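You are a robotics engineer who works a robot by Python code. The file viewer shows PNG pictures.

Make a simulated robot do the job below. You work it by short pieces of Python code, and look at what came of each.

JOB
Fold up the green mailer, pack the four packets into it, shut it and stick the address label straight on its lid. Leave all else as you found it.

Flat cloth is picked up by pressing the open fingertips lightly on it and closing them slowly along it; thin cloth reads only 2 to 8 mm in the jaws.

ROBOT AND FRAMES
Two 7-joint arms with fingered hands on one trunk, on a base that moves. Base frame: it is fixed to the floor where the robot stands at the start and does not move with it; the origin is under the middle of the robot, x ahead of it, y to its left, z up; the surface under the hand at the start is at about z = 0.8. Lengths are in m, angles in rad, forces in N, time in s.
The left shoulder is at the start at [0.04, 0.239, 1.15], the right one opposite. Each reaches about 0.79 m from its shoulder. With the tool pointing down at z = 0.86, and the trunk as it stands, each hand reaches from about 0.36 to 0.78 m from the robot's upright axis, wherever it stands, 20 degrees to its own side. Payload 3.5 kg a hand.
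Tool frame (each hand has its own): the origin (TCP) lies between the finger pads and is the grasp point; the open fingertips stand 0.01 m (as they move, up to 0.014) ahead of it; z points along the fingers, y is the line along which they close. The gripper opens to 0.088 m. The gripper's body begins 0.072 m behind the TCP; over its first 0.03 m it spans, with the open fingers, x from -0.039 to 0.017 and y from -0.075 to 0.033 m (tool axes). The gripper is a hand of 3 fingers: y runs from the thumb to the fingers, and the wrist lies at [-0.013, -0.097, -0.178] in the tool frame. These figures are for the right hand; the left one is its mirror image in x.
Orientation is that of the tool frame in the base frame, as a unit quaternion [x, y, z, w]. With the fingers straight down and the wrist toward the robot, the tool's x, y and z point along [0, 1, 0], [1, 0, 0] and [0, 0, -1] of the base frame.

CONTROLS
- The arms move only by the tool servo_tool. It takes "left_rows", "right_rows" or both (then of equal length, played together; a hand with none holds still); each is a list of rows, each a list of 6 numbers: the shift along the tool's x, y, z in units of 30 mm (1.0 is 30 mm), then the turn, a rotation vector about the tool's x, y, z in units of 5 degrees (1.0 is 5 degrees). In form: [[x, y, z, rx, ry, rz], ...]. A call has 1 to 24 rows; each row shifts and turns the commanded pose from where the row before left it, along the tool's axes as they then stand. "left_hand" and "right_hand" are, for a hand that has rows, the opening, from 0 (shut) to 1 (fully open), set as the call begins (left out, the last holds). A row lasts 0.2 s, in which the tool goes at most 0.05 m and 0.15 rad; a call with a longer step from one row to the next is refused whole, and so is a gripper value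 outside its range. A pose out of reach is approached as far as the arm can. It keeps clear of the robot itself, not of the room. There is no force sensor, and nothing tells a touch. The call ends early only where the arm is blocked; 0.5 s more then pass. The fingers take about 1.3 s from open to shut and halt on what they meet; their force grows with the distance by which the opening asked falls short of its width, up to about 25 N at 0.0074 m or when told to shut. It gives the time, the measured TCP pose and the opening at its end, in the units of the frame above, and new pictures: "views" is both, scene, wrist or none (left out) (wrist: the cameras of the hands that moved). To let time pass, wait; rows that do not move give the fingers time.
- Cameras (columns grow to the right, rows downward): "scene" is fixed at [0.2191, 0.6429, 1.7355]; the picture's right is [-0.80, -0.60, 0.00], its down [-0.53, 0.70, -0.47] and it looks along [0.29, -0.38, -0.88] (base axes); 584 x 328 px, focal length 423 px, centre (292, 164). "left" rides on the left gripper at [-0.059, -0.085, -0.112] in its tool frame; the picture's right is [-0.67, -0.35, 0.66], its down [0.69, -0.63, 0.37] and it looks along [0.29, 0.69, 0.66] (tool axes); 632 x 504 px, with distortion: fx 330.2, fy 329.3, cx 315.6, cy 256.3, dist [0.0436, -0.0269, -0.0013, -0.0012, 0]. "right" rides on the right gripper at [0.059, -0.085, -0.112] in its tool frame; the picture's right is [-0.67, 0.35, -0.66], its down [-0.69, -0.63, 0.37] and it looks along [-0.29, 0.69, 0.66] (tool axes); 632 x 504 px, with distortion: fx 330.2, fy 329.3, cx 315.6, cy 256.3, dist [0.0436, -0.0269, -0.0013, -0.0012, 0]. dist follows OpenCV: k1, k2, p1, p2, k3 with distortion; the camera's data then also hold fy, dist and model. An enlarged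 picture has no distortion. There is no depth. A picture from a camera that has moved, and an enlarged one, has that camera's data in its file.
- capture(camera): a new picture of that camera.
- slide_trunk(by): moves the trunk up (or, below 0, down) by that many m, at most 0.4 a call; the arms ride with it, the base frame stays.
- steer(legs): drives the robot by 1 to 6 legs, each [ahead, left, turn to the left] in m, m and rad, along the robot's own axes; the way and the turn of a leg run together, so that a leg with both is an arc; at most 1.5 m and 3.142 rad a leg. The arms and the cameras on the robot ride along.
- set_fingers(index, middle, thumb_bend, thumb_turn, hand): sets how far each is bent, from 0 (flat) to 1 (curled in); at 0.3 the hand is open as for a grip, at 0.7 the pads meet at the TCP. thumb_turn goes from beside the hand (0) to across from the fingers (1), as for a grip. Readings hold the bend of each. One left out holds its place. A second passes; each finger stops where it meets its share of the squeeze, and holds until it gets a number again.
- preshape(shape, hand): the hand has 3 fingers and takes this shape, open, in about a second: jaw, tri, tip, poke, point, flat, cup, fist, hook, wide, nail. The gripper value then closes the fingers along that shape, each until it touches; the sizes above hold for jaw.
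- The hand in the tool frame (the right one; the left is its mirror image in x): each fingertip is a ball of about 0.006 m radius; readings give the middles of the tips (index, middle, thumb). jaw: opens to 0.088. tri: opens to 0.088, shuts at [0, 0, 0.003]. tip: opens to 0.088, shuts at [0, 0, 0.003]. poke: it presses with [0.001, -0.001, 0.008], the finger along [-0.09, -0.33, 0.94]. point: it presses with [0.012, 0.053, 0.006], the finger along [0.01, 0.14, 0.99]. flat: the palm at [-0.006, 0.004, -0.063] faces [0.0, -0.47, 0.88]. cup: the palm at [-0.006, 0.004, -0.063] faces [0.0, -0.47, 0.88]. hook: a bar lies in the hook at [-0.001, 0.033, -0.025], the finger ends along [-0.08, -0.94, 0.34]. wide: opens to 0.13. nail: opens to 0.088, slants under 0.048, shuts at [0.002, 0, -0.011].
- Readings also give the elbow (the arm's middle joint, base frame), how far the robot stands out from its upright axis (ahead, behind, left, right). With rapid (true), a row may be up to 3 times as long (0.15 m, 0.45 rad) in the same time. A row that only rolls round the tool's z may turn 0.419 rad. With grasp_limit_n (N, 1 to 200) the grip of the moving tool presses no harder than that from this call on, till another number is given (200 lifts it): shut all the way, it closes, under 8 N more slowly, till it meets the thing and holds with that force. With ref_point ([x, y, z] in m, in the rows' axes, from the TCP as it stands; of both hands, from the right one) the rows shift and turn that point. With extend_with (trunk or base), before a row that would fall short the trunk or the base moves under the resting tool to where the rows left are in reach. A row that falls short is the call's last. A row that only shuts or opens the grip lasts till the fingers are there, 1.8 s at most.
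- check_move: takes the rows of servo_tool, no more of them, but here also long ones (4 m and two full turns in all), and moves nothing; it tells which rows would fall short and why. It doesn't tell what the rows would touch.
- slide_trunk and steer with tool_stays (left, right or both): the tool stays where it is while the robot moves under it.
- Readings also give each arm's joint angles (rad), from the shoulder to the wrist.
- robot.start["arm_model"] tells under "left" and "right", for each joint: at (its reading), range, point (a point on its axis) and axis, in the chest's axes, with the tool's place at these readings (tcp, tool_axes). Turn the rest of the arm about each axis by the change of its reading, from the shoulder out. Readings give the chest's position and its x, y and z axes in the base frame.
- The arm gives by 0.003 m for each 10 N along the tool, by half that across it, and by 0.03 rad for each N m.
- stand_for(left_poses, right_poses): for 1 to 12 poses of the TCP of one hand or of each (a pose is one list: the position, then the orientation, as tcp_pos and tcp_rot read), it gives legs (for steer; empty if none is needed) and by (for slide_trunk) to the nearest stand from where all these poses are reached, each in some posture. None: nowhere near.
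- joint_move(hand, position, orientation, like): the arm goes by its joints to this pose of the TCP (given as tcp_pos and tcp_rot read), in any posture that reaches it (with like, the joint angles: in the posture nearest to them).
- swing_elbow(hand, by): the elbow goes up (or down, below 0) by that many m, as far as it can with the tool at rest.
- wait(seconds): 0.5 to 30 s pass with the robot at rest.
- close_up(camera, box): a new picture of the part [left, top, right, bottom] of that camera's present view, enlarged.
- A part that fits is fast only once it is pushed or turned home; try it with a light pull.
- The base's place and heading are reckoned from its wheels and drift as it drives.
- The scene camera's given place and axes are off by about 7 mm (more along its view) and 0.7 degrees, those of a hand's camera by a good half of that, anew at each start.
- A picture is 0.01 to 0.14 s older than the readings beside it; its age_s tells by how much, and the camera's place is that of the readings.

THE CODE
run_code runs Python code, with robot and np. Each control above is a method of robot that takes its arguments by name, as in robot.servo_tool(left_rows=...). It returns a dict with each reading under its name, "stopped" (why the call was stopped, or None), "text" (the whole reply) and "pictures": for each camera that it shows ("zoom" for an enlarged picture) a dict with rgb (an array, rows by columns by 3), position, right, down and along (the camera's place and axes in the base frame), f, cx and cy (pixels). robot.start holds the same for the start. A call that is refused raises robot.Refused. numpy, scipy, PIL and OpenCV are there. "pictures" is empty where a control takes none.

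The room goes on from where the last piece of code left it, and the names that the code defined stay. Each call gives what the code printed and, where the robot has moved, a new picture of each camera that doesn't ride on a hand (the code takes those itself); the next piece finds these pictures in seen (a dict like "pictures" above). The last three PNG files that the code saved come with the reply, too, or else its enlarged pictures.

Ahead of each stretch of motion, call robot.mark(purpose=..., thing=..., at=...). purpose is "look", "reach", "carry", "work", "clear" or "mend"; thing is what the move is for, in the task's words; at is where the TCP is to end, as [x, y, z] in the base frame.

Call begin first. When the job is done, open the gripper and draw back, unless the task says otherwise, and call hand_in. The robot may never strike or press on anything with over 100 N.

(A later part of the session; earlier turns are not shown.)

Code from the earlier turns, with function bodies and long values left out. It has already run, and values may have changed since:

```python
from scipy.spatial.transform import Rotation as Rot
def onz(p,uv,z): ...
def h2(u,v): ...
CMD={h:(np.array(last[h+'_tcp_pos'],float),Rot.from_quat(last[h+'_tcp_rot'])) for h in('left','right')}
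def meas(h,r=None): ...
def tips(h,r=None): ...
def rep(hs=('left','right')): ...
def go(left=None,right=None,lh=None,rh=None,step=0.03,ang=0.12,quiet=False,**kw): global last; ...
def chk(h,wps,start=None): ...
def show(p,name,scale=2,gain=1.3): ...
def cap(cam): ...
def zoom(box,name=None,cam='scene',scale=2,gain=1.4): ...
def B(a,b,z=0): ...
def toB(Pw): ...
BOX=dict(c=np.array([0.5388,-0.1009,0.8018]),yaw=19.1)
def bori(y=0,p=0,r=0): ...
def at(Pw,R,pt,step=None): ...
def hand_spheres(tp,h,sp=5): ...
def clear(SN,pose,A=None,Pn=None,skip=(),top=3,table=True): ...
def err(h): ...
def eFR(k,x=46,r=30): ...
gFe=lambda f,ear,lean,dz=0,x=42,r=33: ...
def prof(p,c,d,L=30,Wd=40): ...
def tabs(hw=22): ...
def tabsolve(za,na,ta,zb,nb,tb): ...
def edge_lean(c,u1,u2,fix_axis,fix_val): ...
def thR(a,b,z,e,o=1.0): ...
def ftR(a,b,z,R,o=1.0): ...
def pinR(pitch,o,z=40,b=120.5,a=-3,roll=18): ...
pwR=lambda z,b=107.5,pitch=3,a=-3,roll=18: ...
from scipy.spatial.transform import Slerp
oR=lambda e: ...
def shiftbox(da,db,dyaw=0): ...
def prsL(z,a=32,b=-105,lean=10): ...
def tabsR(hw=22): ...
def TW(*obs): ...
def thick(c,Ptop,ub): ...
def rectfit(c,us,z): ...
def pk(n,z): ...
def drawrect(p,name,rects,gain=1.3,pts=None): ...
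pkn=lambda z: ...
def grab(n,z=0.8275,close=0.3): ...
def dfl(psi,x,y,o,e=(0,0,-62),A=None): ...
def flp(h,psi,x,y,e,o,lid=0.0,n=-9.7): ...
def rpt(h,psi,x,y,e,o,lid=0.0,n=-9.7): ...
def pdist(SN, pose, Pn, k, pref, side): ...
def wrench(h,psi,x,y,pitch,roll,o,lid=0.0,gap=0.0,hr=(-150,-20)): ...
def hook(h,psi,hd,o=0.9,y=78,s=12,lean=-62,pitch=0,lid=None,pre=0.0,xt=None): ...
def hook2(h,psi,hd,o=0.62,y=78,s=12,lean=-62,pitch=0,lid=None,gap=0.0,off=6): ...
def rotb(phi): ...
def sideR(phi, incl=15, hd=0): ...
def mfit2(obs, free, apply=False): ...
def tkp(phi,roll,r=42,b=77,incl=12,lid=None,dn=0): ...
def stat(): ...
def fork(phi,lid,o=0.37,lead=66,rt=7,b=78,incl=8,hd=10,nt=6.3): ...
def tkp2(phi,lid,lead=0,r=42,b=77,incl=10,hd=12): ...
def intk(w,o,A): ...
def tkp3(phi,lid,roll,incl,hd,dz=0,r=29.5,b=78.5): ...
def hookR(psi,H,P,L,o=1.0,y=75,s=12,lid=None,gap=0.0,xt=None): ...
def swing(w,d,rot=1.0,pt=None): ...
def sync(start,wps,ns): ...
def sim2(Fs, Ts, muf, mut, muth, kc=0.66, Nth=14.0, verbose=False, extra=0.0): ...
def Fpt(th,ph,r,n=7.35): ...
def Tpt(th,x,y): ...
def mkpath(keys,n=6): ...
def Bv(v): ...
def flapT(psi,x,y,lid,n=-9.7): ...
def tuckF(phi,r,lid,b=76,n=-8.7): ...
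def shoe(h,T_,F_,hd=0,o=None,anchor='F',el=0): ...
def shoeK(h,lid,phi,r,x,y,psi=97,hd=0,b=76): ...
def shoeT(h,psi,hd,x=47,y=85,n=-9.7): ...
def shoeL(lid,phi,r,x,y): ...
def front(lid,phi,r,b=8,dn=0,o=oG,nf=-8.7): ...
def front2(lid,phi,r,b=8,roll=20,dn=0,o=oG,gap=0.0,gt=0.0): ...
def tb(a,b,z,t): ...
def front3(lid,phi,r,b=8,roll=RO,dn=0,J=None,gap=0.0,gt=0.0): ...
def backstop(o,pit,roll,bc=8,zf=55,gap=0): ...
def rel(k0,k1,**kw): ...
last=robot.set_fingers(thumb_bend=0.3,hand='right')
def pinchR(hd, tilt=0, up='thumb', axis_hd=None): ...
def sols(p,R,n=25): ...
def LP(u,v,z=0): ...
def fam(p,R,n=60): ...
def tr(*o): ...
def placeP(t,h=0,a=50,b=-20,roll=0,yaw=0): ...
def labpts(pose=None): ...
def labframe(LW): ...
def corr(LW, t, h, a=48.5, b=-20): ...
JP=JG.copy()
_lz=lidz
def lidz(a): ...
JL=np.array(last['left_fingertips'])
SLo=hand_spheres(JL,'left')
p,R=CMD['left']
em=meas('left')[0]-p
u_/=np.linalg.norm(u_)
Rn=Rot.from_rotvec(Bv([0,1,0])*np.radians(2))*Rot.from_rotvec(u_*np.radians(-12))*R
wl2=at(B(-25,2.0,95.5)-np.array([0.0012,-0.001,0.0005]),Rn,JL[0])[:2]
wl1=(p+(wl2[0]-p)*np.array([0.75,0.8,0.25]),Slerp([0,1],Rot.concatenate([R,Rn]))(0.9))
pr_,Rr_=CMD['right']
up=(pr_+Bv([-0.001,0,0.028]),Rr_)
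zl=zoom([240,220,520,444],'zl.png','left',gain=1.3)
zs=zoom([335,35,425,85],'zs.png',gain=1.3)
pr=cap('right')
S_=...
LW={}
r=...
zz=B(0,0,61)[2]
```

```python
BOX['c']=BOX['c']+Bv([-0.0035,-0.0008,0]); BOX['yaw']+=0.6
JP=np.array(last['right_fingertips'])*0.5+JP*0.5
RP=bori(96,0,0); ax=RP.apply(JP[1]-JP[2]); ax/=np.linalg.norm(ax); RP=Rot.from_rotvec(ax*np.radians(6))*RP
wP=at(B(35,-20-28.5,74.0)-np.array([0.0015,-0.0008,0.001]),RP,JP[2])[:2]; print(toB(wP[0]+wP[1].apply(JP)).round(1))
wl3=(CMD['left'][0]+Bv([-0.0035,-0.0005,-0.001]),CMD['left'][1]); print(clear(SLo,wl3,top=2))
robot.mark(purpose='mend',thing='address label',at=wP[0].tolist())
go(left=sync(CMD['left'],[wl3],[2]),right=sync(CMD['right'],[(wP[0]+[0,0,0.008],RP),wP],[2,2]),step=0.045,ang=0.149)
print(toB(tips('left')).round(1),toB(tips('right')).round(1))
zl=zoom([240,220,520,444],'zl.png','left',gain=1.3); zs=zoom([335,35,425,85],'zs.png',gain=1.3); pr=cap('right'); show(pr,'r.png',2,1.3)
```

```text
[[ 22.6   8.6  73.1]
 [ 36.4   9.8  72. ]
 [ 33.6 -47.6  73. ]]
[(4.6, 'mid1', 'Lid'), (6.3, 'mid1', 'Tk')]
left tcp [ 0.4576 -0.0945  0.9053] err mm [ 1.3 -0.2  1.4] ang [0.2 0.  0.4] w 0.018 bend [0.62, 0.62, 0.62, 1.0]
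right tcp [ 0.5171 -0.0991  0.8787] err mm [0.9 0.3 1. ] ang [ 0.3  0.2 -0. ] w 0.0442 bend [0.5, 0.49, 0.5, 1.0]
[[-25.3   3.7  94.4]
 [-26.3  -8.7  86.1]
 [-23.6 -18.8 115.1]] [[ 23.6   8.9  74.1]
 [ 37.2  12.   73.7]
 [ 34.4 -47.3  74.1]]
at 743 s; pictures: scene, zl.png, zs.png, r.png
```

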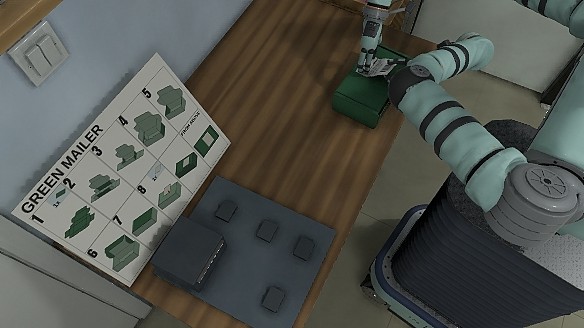

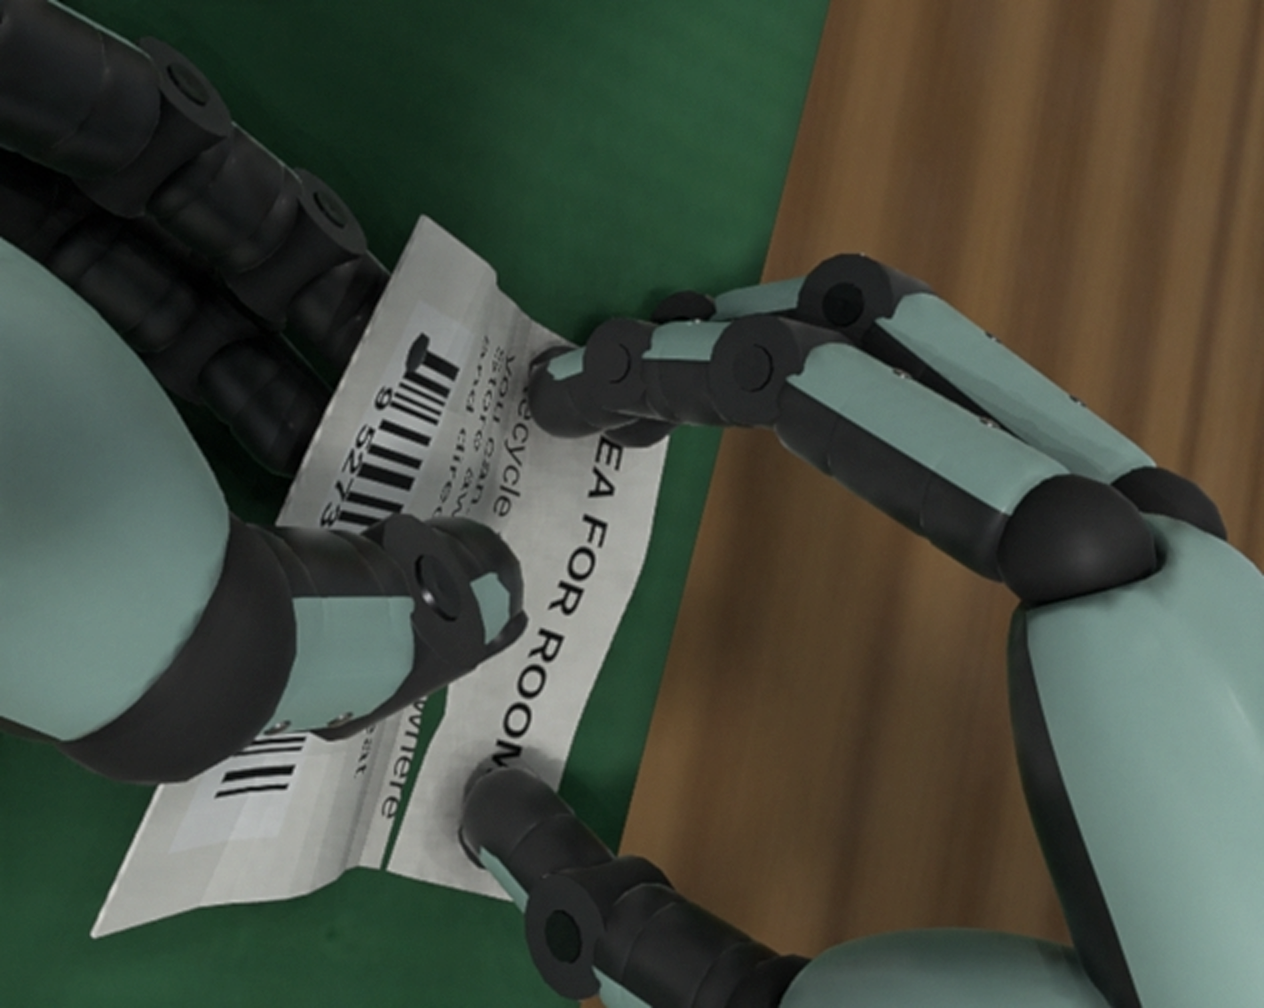

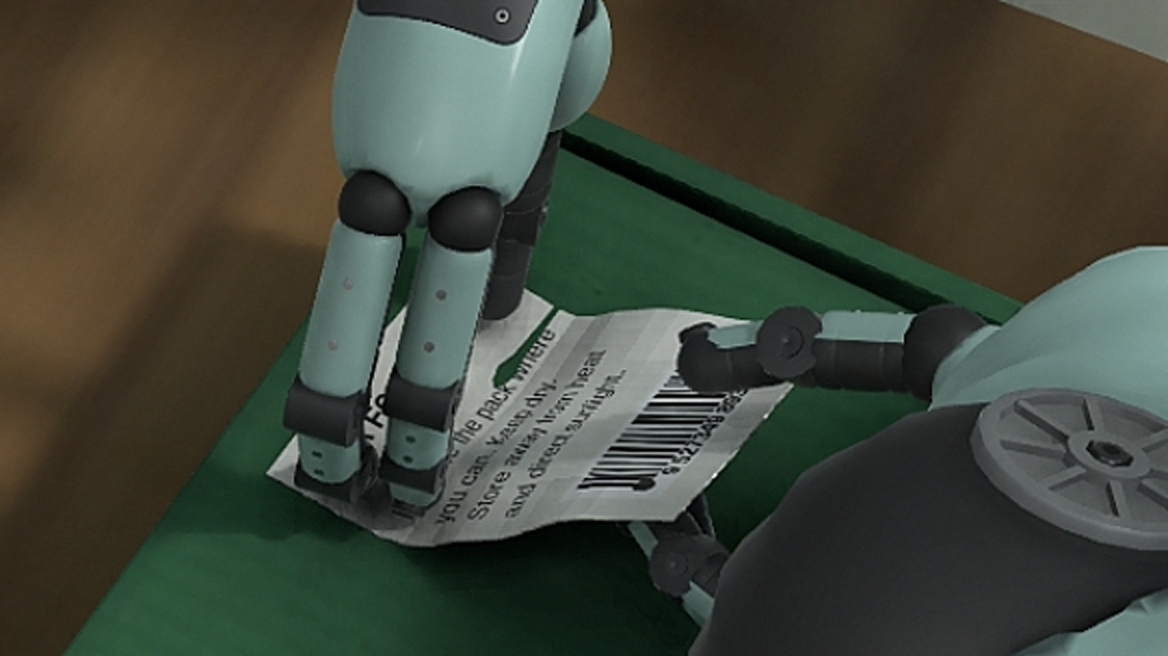

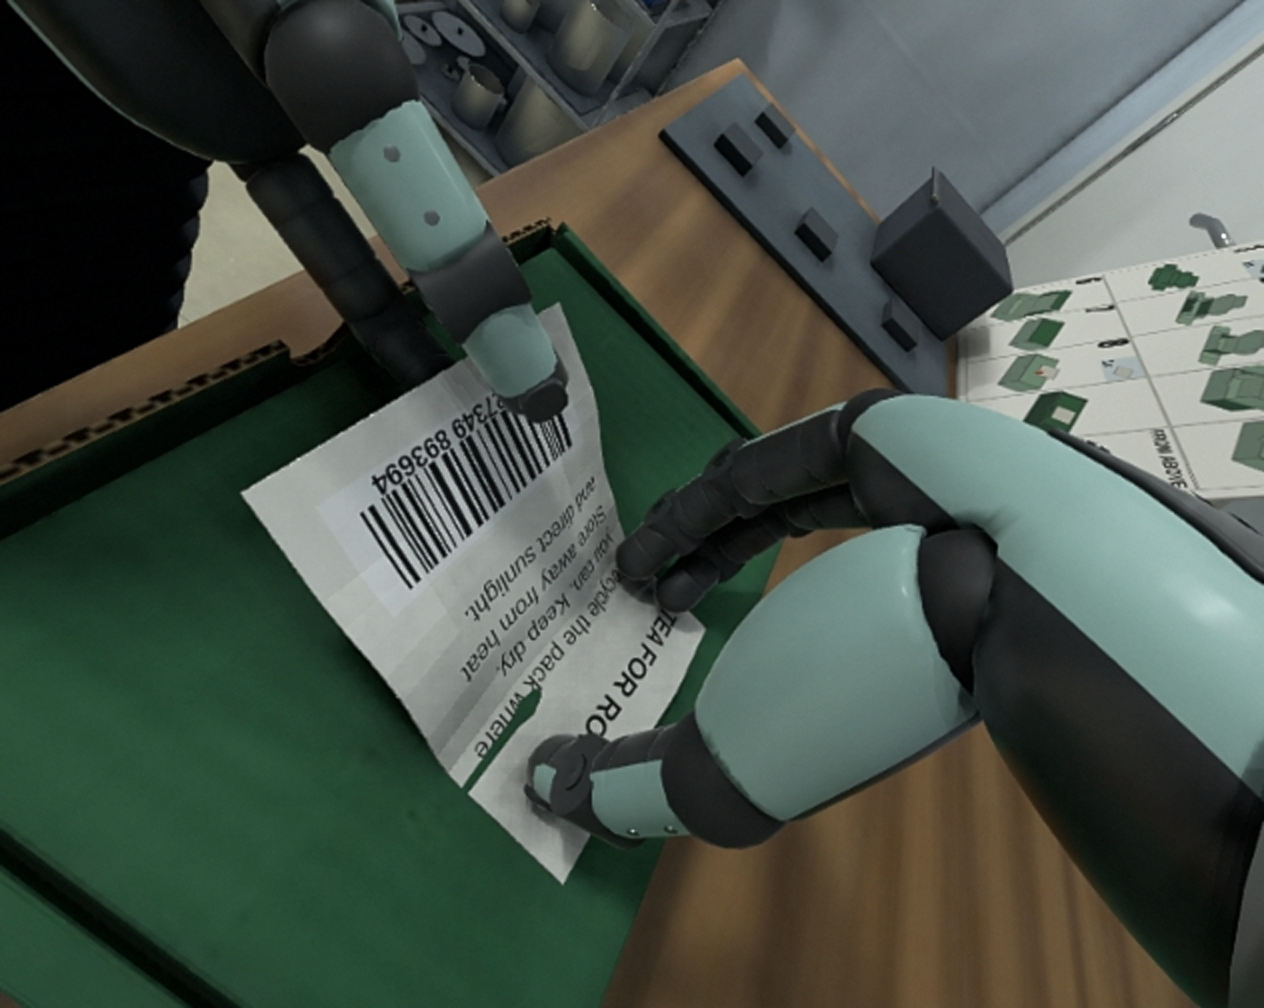

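```python
X,e=tr((zs,(266,472)),(pr,(705,630))); print('FL',toB(X).round(1),e)
X,e=tr((zs,(556,310)),(pr,(466,790)),(zl,(385,868))); print('hinge right',toB(X).round(1),e)
X,e=tr((pr,(241,493)),(zl,(93,937))); print('NR',toB(X).round(1),e)
X,e=tr((pr,(558,302)),(zl,(423,215)),(zs,(675,521))); print('NL',toB(X).round(1),e)
zz=B(0,0,66.2)[2]
print('FR on lid',toB(onz(pr,h2(564,884),zz)).round(1),'FL on lid: scene',toB(onz(zs,h2(266,472),zz)).round(1),'right',toB(onz(pr,h2(705,630),zz)).round(1))
print('edge left cam',[toB(onz(zl,h2(*u),zz)).round(1) for u in [(668,440),(648,550),(585,705),(560,795)]])
print('edge right cam',[toB(onz(pr,h2(*u),zz)).round(1) for u in [(705,630),(685,678),(657,728),(590,840),(564,884)]])
zr=zoom([210,230,400,450],'zr.png','right',gain=1.5); zl2=zoom([320,270,430,430],'zl.png','left',gain=1.5); zs2=zoom([348,52,388,82],'zs.png',gain=1.6)
```

```text
FL [52.7 15.8 65.2] [0. 0.]
hinge right [ 22.4 -57.3  64.6] [0.5 0.4 0.7]
NR [-37.1 -58.4  94.8] [0.5 0.5]
NL [-32.6  16.4 105.2] [0.2 0.9 0.8]
FR on lid [ 47.9 -59.5  66.2] FL on lid: scene [52.4 16.6 66.2] right [52.2 14.8 66.2]
edge left cam [array([53.6,  9.3, 66.2]), array([55.3, -7.2, 66.2]), array([ 50.5, -31. ,  66.2]), array([ 50.1, -43.8,  66.2])]
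edge right cam [array([52.2, 14.8, 66.2]), array([52.9, -2.5, 66.2]), array([ 51.7, -19.4,  66.2]), array([ 48.8, -50. ,  66.2]), array([ 47.9, -59.5,  66.2])]
at 743 s; pictures: zr.png, zl.png, zs.png
```

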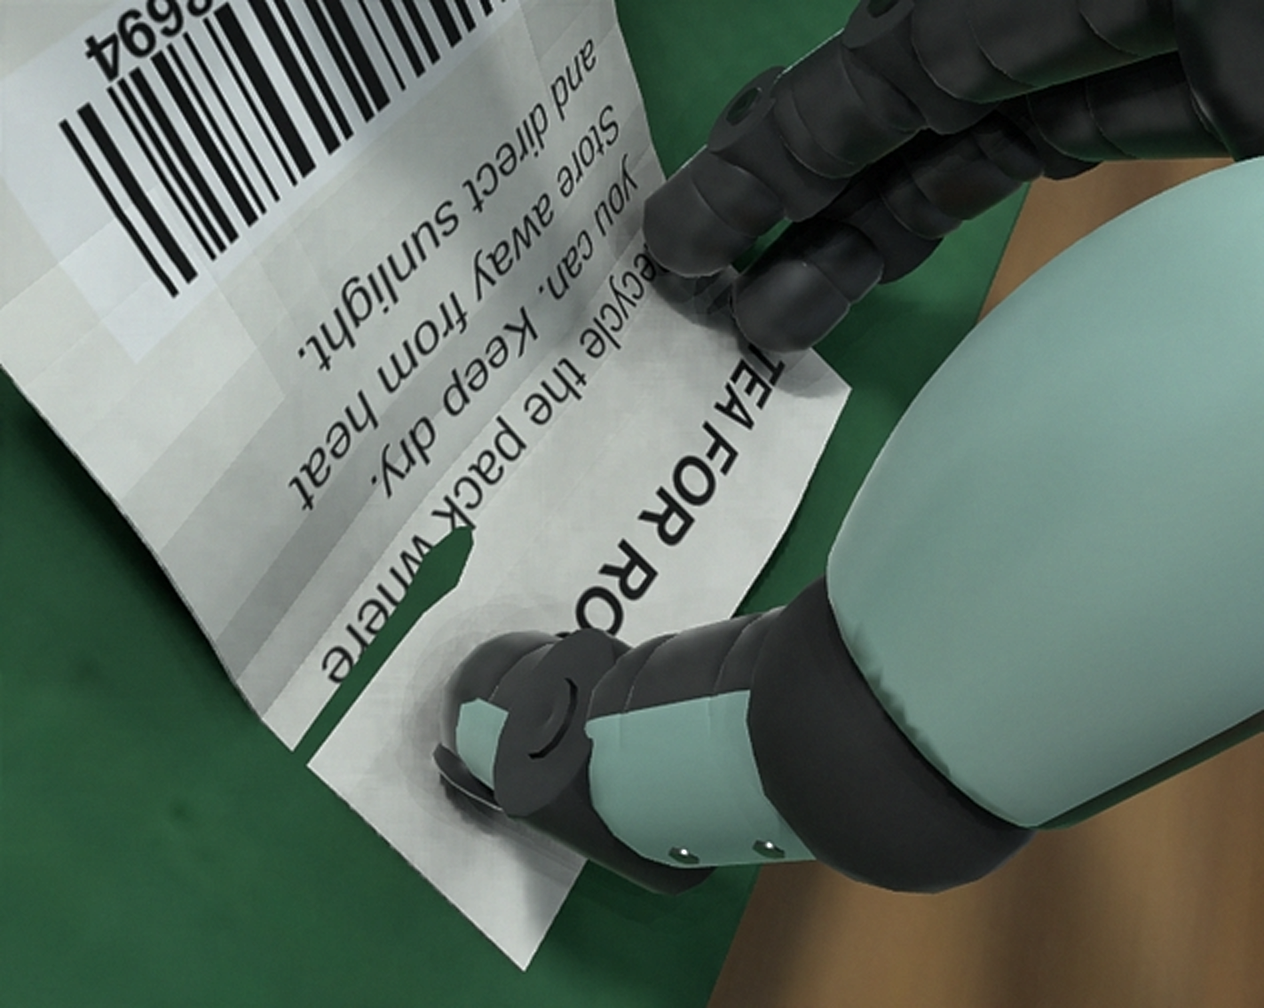

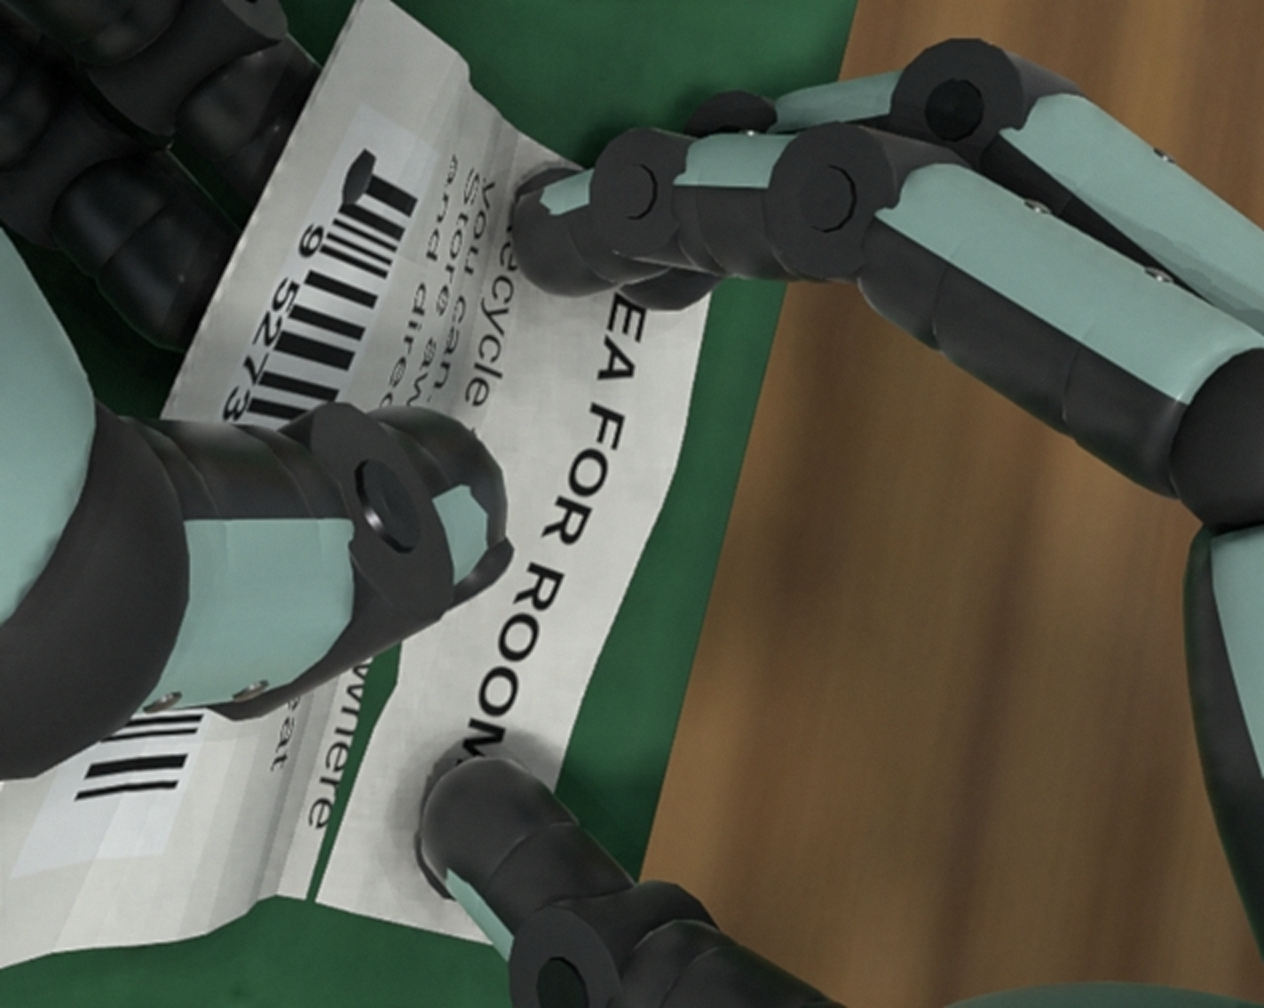

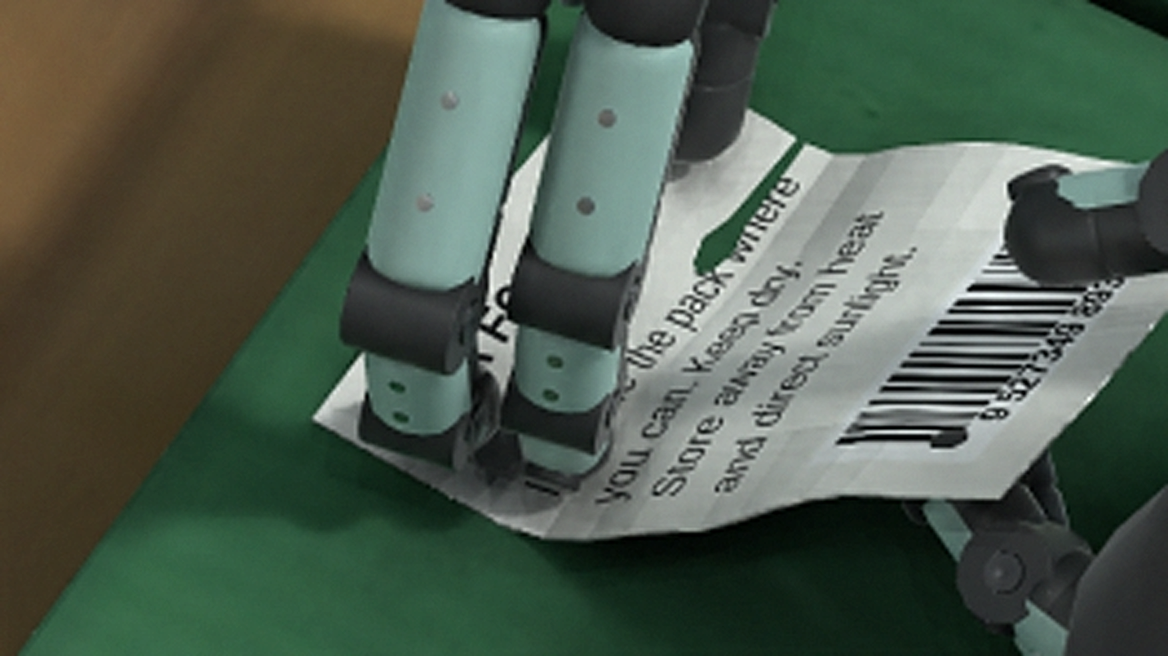

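```python
cur=Bv(np.array([4.6,74.8,10.4])); cur/=np.linalg.norm(cur); tg=Bv([0,1,0]); axr=np.cross(cur,tg); dR=Rot.from_rotvec(axr/np.linalg.norm(axr)*np.arcsin(np.linalg.norm(axr)))
p,R=CMD['left']; piv=p+R.apply(JL[0])+Bv([0.003,0,0.006])
wl4=(piv+dR.apply(p-piv)+Bv([-0.003,0.0005,0.0]),dR*R); print(clear(SLo,wl4,top=2),toB(wl4[0]+wl4[1].apply(JL)).round(1))
pr_,Rr_=CMD['right']; up=(pr_+[0,0,0.003],Rr_); dn=(pr_+Bv([0.001,-0.001,0.0005]),Rr_)
r=chk('left',[wl4])
if 'every row' in r['text']:
    robot.mark(purpose='mend',thing='address label',at=wl4[0].tolist())
    go(left=[CMD['left']]+sync(CMD['left'],[wl4],[3]),right=[up,up,up,up,dn],step=0.045,ang=0.149)
    print(toB(tips('left')).round(1),toB(tips('right')).round(1))
zl=zoom([240,220,520,444],'zl.png','left',gain=1.3); zs=zoom([335,35,425,85],'zs.png',gain=1.3); pr=cap('right'); show(pr,'r.png',2,1.3)
```

```text
[(6.3, 'mid2', 'Lid'), (6.6, 'mid1', 'F')] [[-29.1   3.1  94.1]
 [-29.8 -10.2  86.5]
 [-26.6 -15.9 116.6]]
every row is in reach
left fingertips at the last pose, as now bent (base frame): [[0.457, -0.082, 0.895], [0.458, -0.096, 0.888], [0.462, -0.101, 0.918]]
left tcp [ 0.4576 -0.0937  0.9055] err mm [ 3.6  0.2 -0.1] ang [0.2 0.1 0.2] w 0.0173 bend [0.62, 0.62, 0.62, 1.0]
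right tcp [ 0.5166 -0.1002  0.88  ] err mm [-0.7  0.1  1.8] ang [ 0.3  0.2 -0. ] w 0.0439 bend [0.5, 0.5, 0.5, 1.0]
[[-26.    3.1  93.3]
 [-26.2 -10.3  86.4]
 [-23.  -16.1 116.5]] [[ 23.    7.8  75.4]
 [ 36.5   9.3  74.3]
 [ 33.8 -48.4  75.4]]
at 745 s; pictures: scene, zl.png, zs.png, r.png
```

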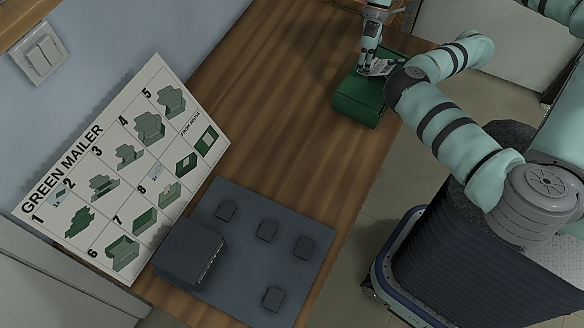

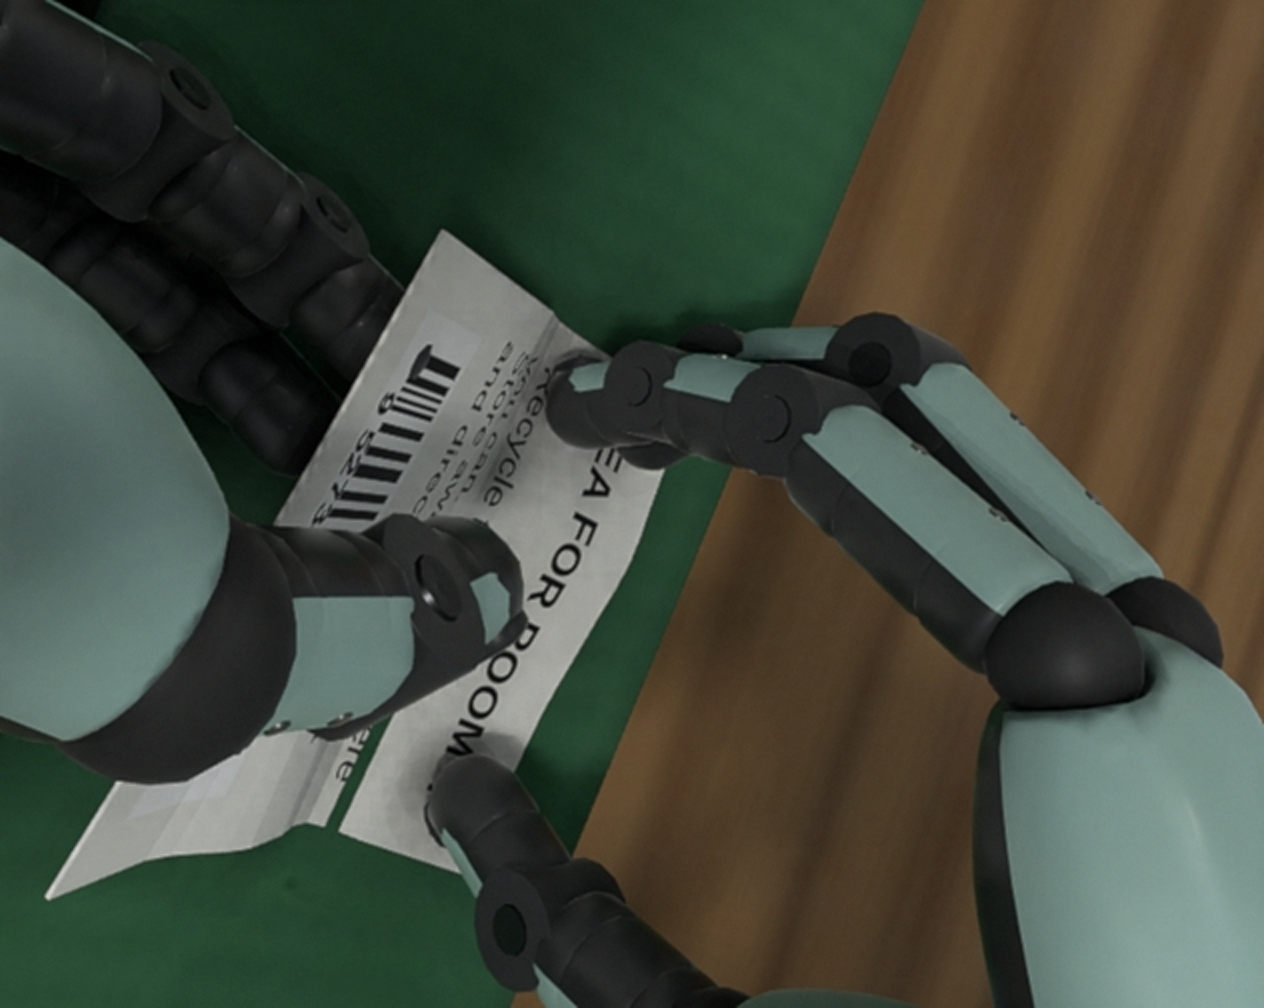

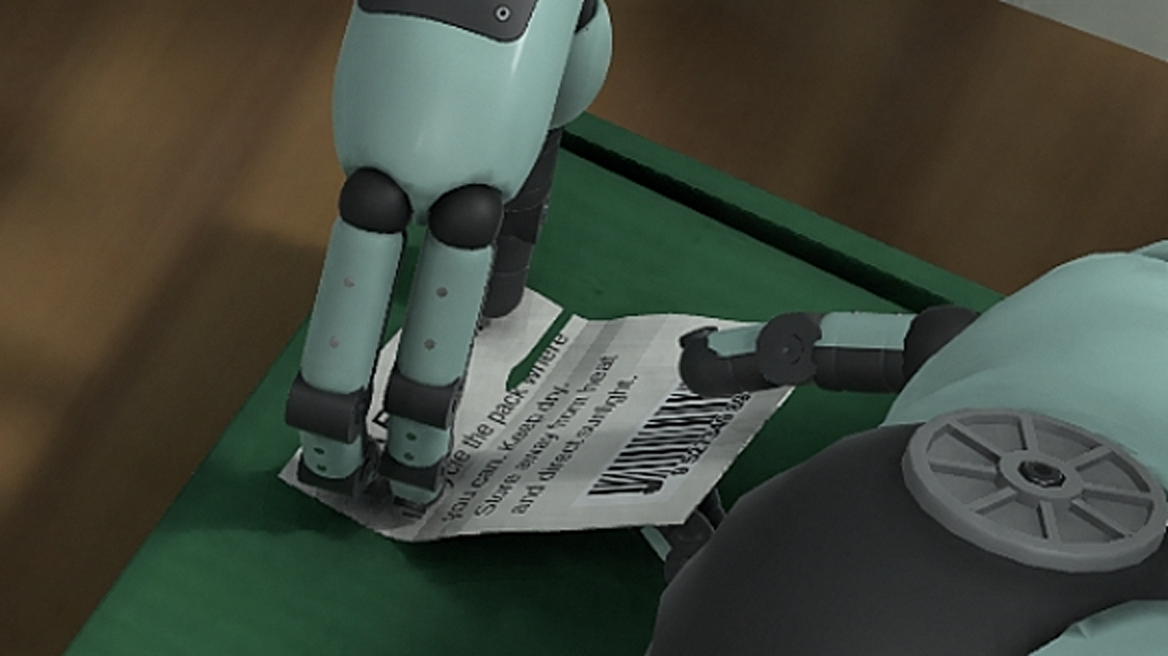

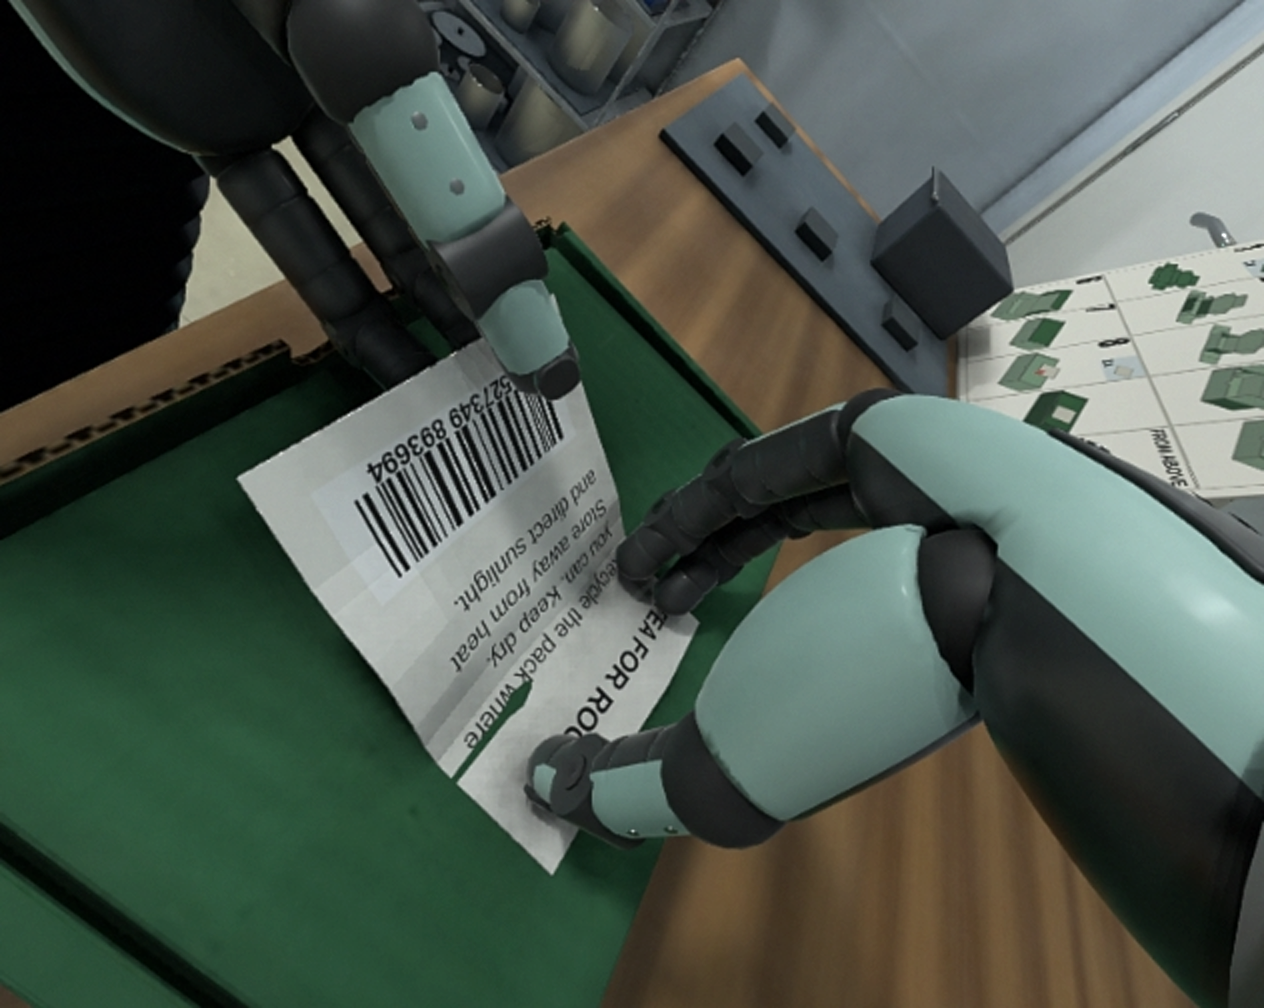

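```python
zz=B(0,0,66.0)[2]
def farchk(FLs,FLr,FRr):
    a=toB(onz(pr,h2(*FLr),zz)); b=toB(onz(pr,h2(*FRr),zz)); print('FL',a.round(1),'tri',toB(tr((zs,FLs),(pr,FLr))[0]).round(1) if FLs else '','FR',b.round(1),'yaw %.1f'%np.degrees(np.arctan2(b[0]-a[0],a[1]-b[1])),'width %.1f'%np.linalg.norm(a-b))
farchk((277,476),(698,622),(553,875))
print('right edge of far row',[toB(onz(pr,h2(*u),zz)).round(1) for u in [(553,875),(457,783)]],[toB(onz(zl,h2(*u),zz)).round(1) for u in [(458,872),(338,831)]])
print('left edge of far row',[toB(onz(zs,h2(*u),zz)).round(1) for u in [(277,476),(385,538)]])
X,e=tr((pr,(236,478)),(zl,(47,899))); print('NR',toB(X).round(1),e)
X,e=tr((pr,(554,294)),(zl,(444,229)),(zs,(683,524))); print('NL',toB(X).round(1),e)
for nm,c,us in (('scene',zs,[(305,318),(64,652)]),('left',zl,[(924,2),(578,845)]),('right',pr,[(785,540),(603,1000)])):
    print('back edge',nm,[toB(onz(c,h2(*u),B(0,0,65.6)[2])).round(1) for u in us])
```

```text
FL [49.7 13.3 66. ] tri [50.4 14.8 64.4] FR [ 45.4 -61.3  66. ] yaw -3.2 width 74.7
right edge of far row [array([ 45.4, -61.3,  66. ]), array([ 20.1, -60.1,  66. ])] [array([ 43.4, -58.6,  66. ]), array([ 19.5, -56.8,  66. ])]
left edge of far row [array([50. , 16.1, 66. ]), array([23.4, 18.8, 66. ])]
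NR [-38.3 -59.   95.3] [0.7 0.7]
NL [-34.3  16.7 104.8] [0.5 0.6 0.6]
back edge scene [array([ 65.5, -25.5,  65.6]), array([64.9, 80. , 65.6])]
back edge left [array([65. , 92.1, 65.6]), array([ 65. , -51. ,  65.6])]
back edge right [array([65.6, 70.9, 65.6]), array([ 65.4, -71.7,  65.6])]
at 745 s; pictures: none, as the robot has not moved
```

```python
p,R=CMD['left']; wl5=(p+Bv([0.001,-0.0045,0.0]),R)
robot.mark(purpose='mend',thing='address label',at=wl5[0].tolist())
go(left=sync(CMD['left'],[wl5],[2]),step=0.045,ang=0.149); rep(['right'])
print(toB(tips('left')).round(1),toB(tips('right')).round(1))
zl=zoom([240,220,520,444],'zl.png','left',gain=1.3); zs=zoom([335,35,425,85],'zs.png',gain=1.3); pr=cap('right'); show(pr,'r.png',2,1.3)
```

```text
left tcp [ 0.4585 -0.0975  0.9058] err mm [3.1 0.8 0.2] ang [0.2 0.  0. ] w 0.0173 bend [0.62, 0.62, 0.62, 1.0]
right tcp [ 0.5168 -0.1002  0.8801] err mm [-0.5  0.1  1.9] ang [ 0.3  0.2 -0. ] w 0.0438 bend [0.5, 0.5, 0.5, 1.0]
[[-25.6   0.6  93.6]
 [-25.6 -14.1  86.7]
 [-22.5 -20.  116.8]] [[ 23.2   7.8  75.5]
 [ 36.7   9.3  74.4]
 [ 34.  -48.4  75.5]]
at 746 s; pictures: scene, zl.png, zs.png, r.png
```

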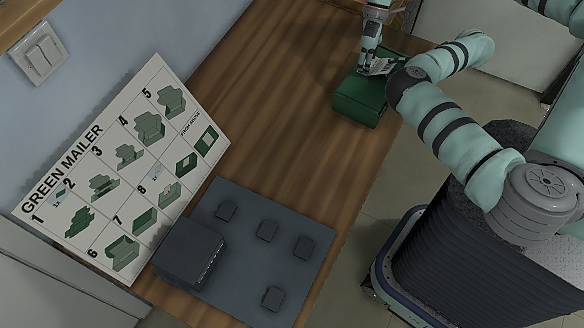

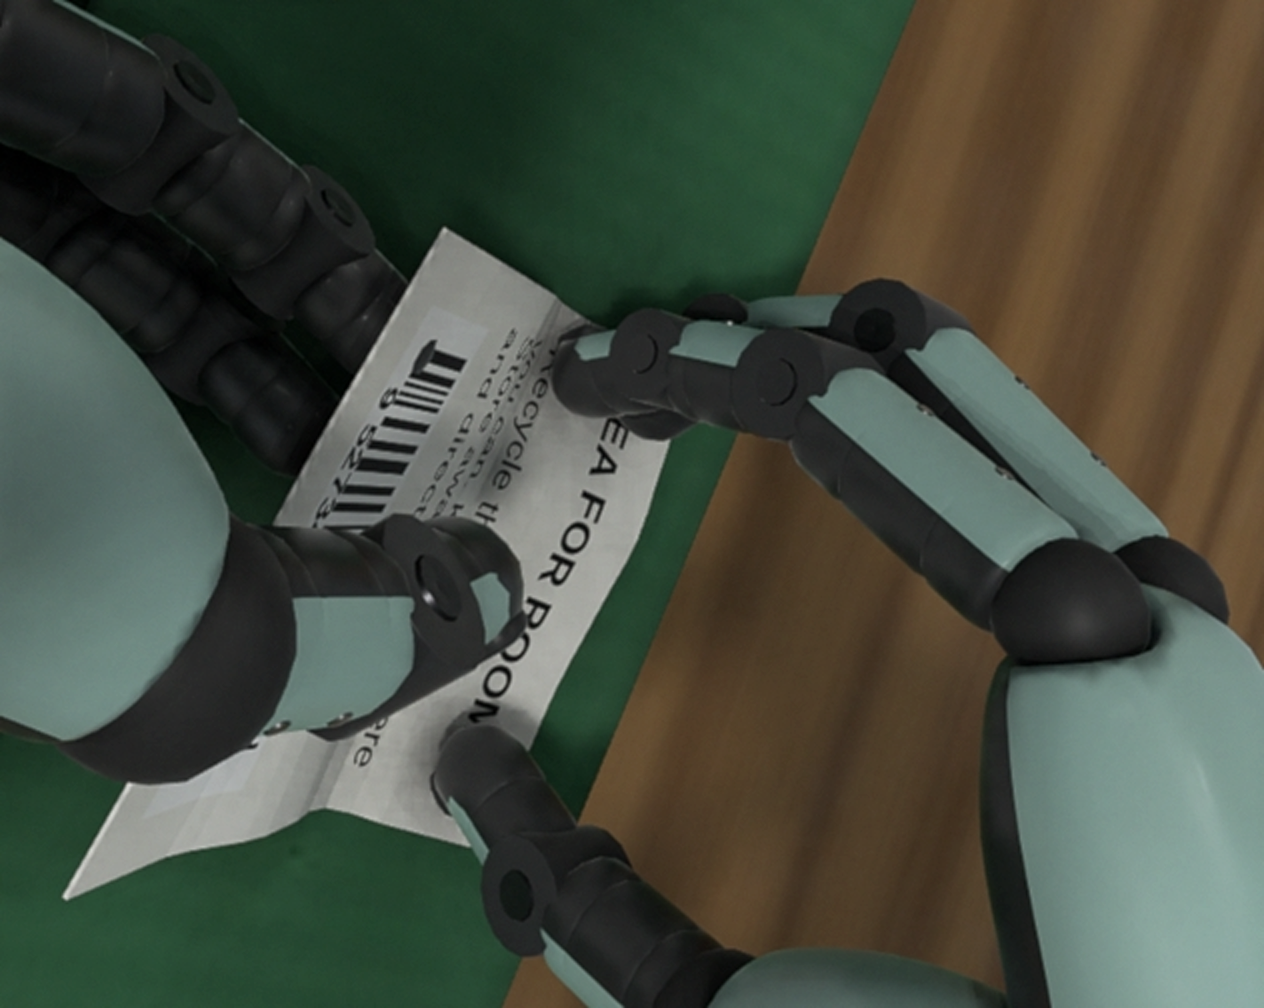

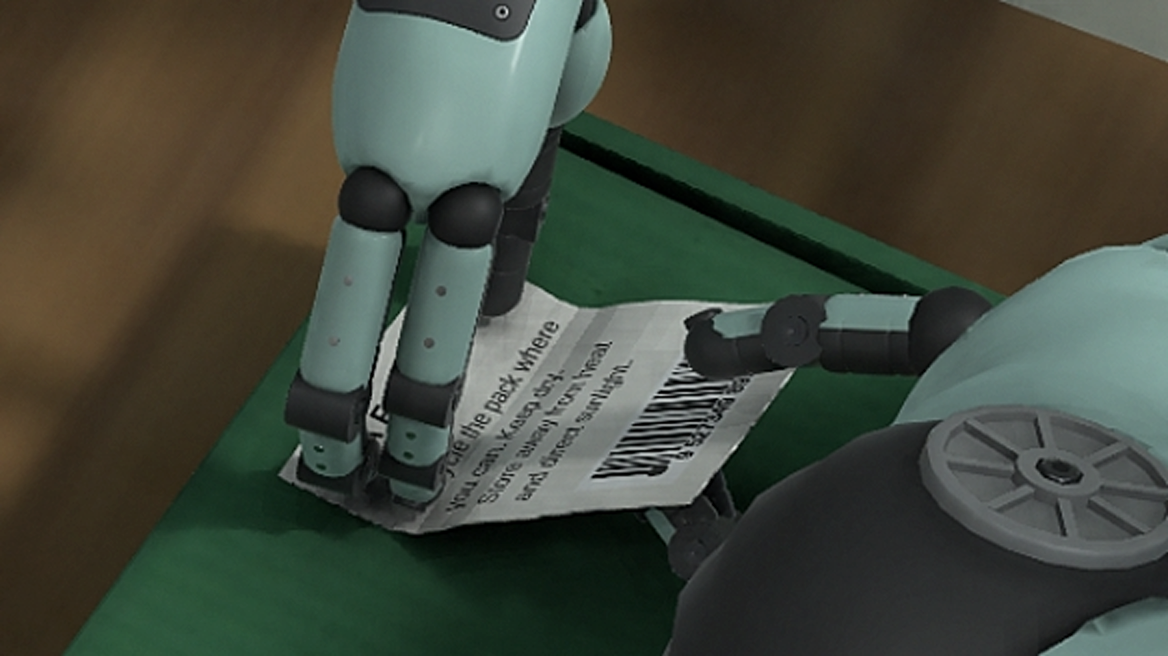

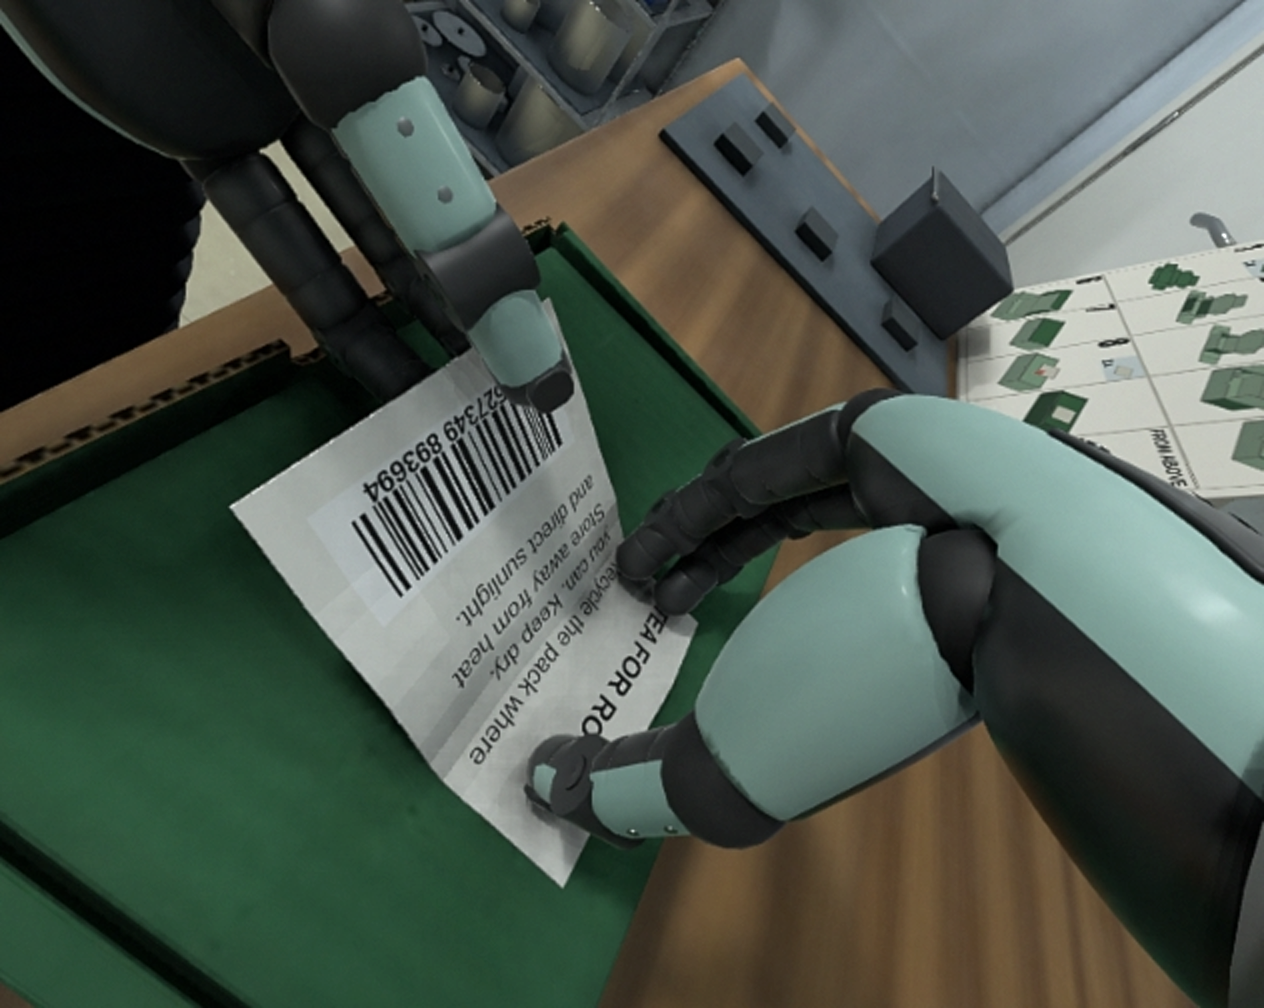

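```python
farchk((277,474),(697,622),(563,887))
print('right edge of far row',[toB(onz(pr,h2(*u),zz)).round(1) for u in [(563,887),(475,812)]],[toB(onz(zl,h2(*u),zz)).round(1) for u in [(470,847),(370,820)]])
print('left edge of far row',[toB(onz(zs,h2(*u),zz)).round(1) for u in [(277,474),(390,531)]])
X,e=tr((pr,(230,506)),(zl,(65,899))); print('NR',toB(X).round(1),e)
X,e=tr((pr,(549,297)),(zl,(445,228)),(zs,(691,502))); print('NL',toB(X).round(1),e)
```

```text
FL [49.6 13.3 66. ] tri [50.5 14.6 64.7] FR [ 48.6 -61.6  66. ] yaw -0.8 width 74.9
right edge of far row [array([ 48.6, -61.6,  66. ]), array([ 26.2, -61.7,  66. ])] [array([ 46.3, -60.5,  66. ]), array([ 26.5, -60.1,  66. ])]
left edge of far row [array([50.3, 15.7, 66. ]), array([23.4, 16.6, 66. ])]
NR [-35.1 -63.5  97. ] [0.4 0.4]
NL [-33.5  11.7 106.6] [0.2 0.7 0.7]
at 746 s; pictures: none, as the robot has not moved
```

```python
p,R=CMD['left']; wl6=(p+Bv([0.0008,-0.0012,-0.0005]),R)
pr_,Rr_=CMD['right']; dn=(pr_+[0,0,-0.006],Rr_)
robot.mark(purpose='work',thing='address label',at=dn[0].tolist())
go(left=[wl6],right=[CMD['right']]+sync(CMD['right'],[dn],[2])+[dn,dn],step=0.045,ang=0.149)
print(toB(tips('left')).round(1),toB(tips('right')).round(1),np.array(last['right_fingertips']))
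zl=zoom([240,220,520,444],'zl.png','left',gain=1.3); zs=zoom([335,35,425,85],'zs.png',gain=1.3); pr=cap('right'); show(pr,'r.png',2,1.3)
```

```text
left tcp [ 0.4582 -0.0996  0.9062] err mm [ 1.9 -0.2  1.1] ang [ 0.2 -0.   0.1] w 0.0178 bend [0.63, 0.62, 0.62, 1.0]
right tcp [ 0.518  -0.1007  0.8789] err mm [ 0.7 -0.4  6.7] ang [ 0.3  0.  -0. ] w 0.0439 bend [0.5, 0.51, 0.52, 1.0]
[[-25.7  -3.4  94.6]
 [-27.1 -14.6  86.6]
 [-22.9 -22.  117.2]] [[ 24.4   7.2  74.2]
 [ 38.8   7.6  74.4]
 [ 35.3 -48.5  74.1]] [[ 0.0049  0.028   0.004 ]
 [-0.0094  0.0269  0.0023]
 [-0.0002 -0.0285  0.0024]]
at 747 s; pictures: scene, zl.png, zs.png, r.png
```

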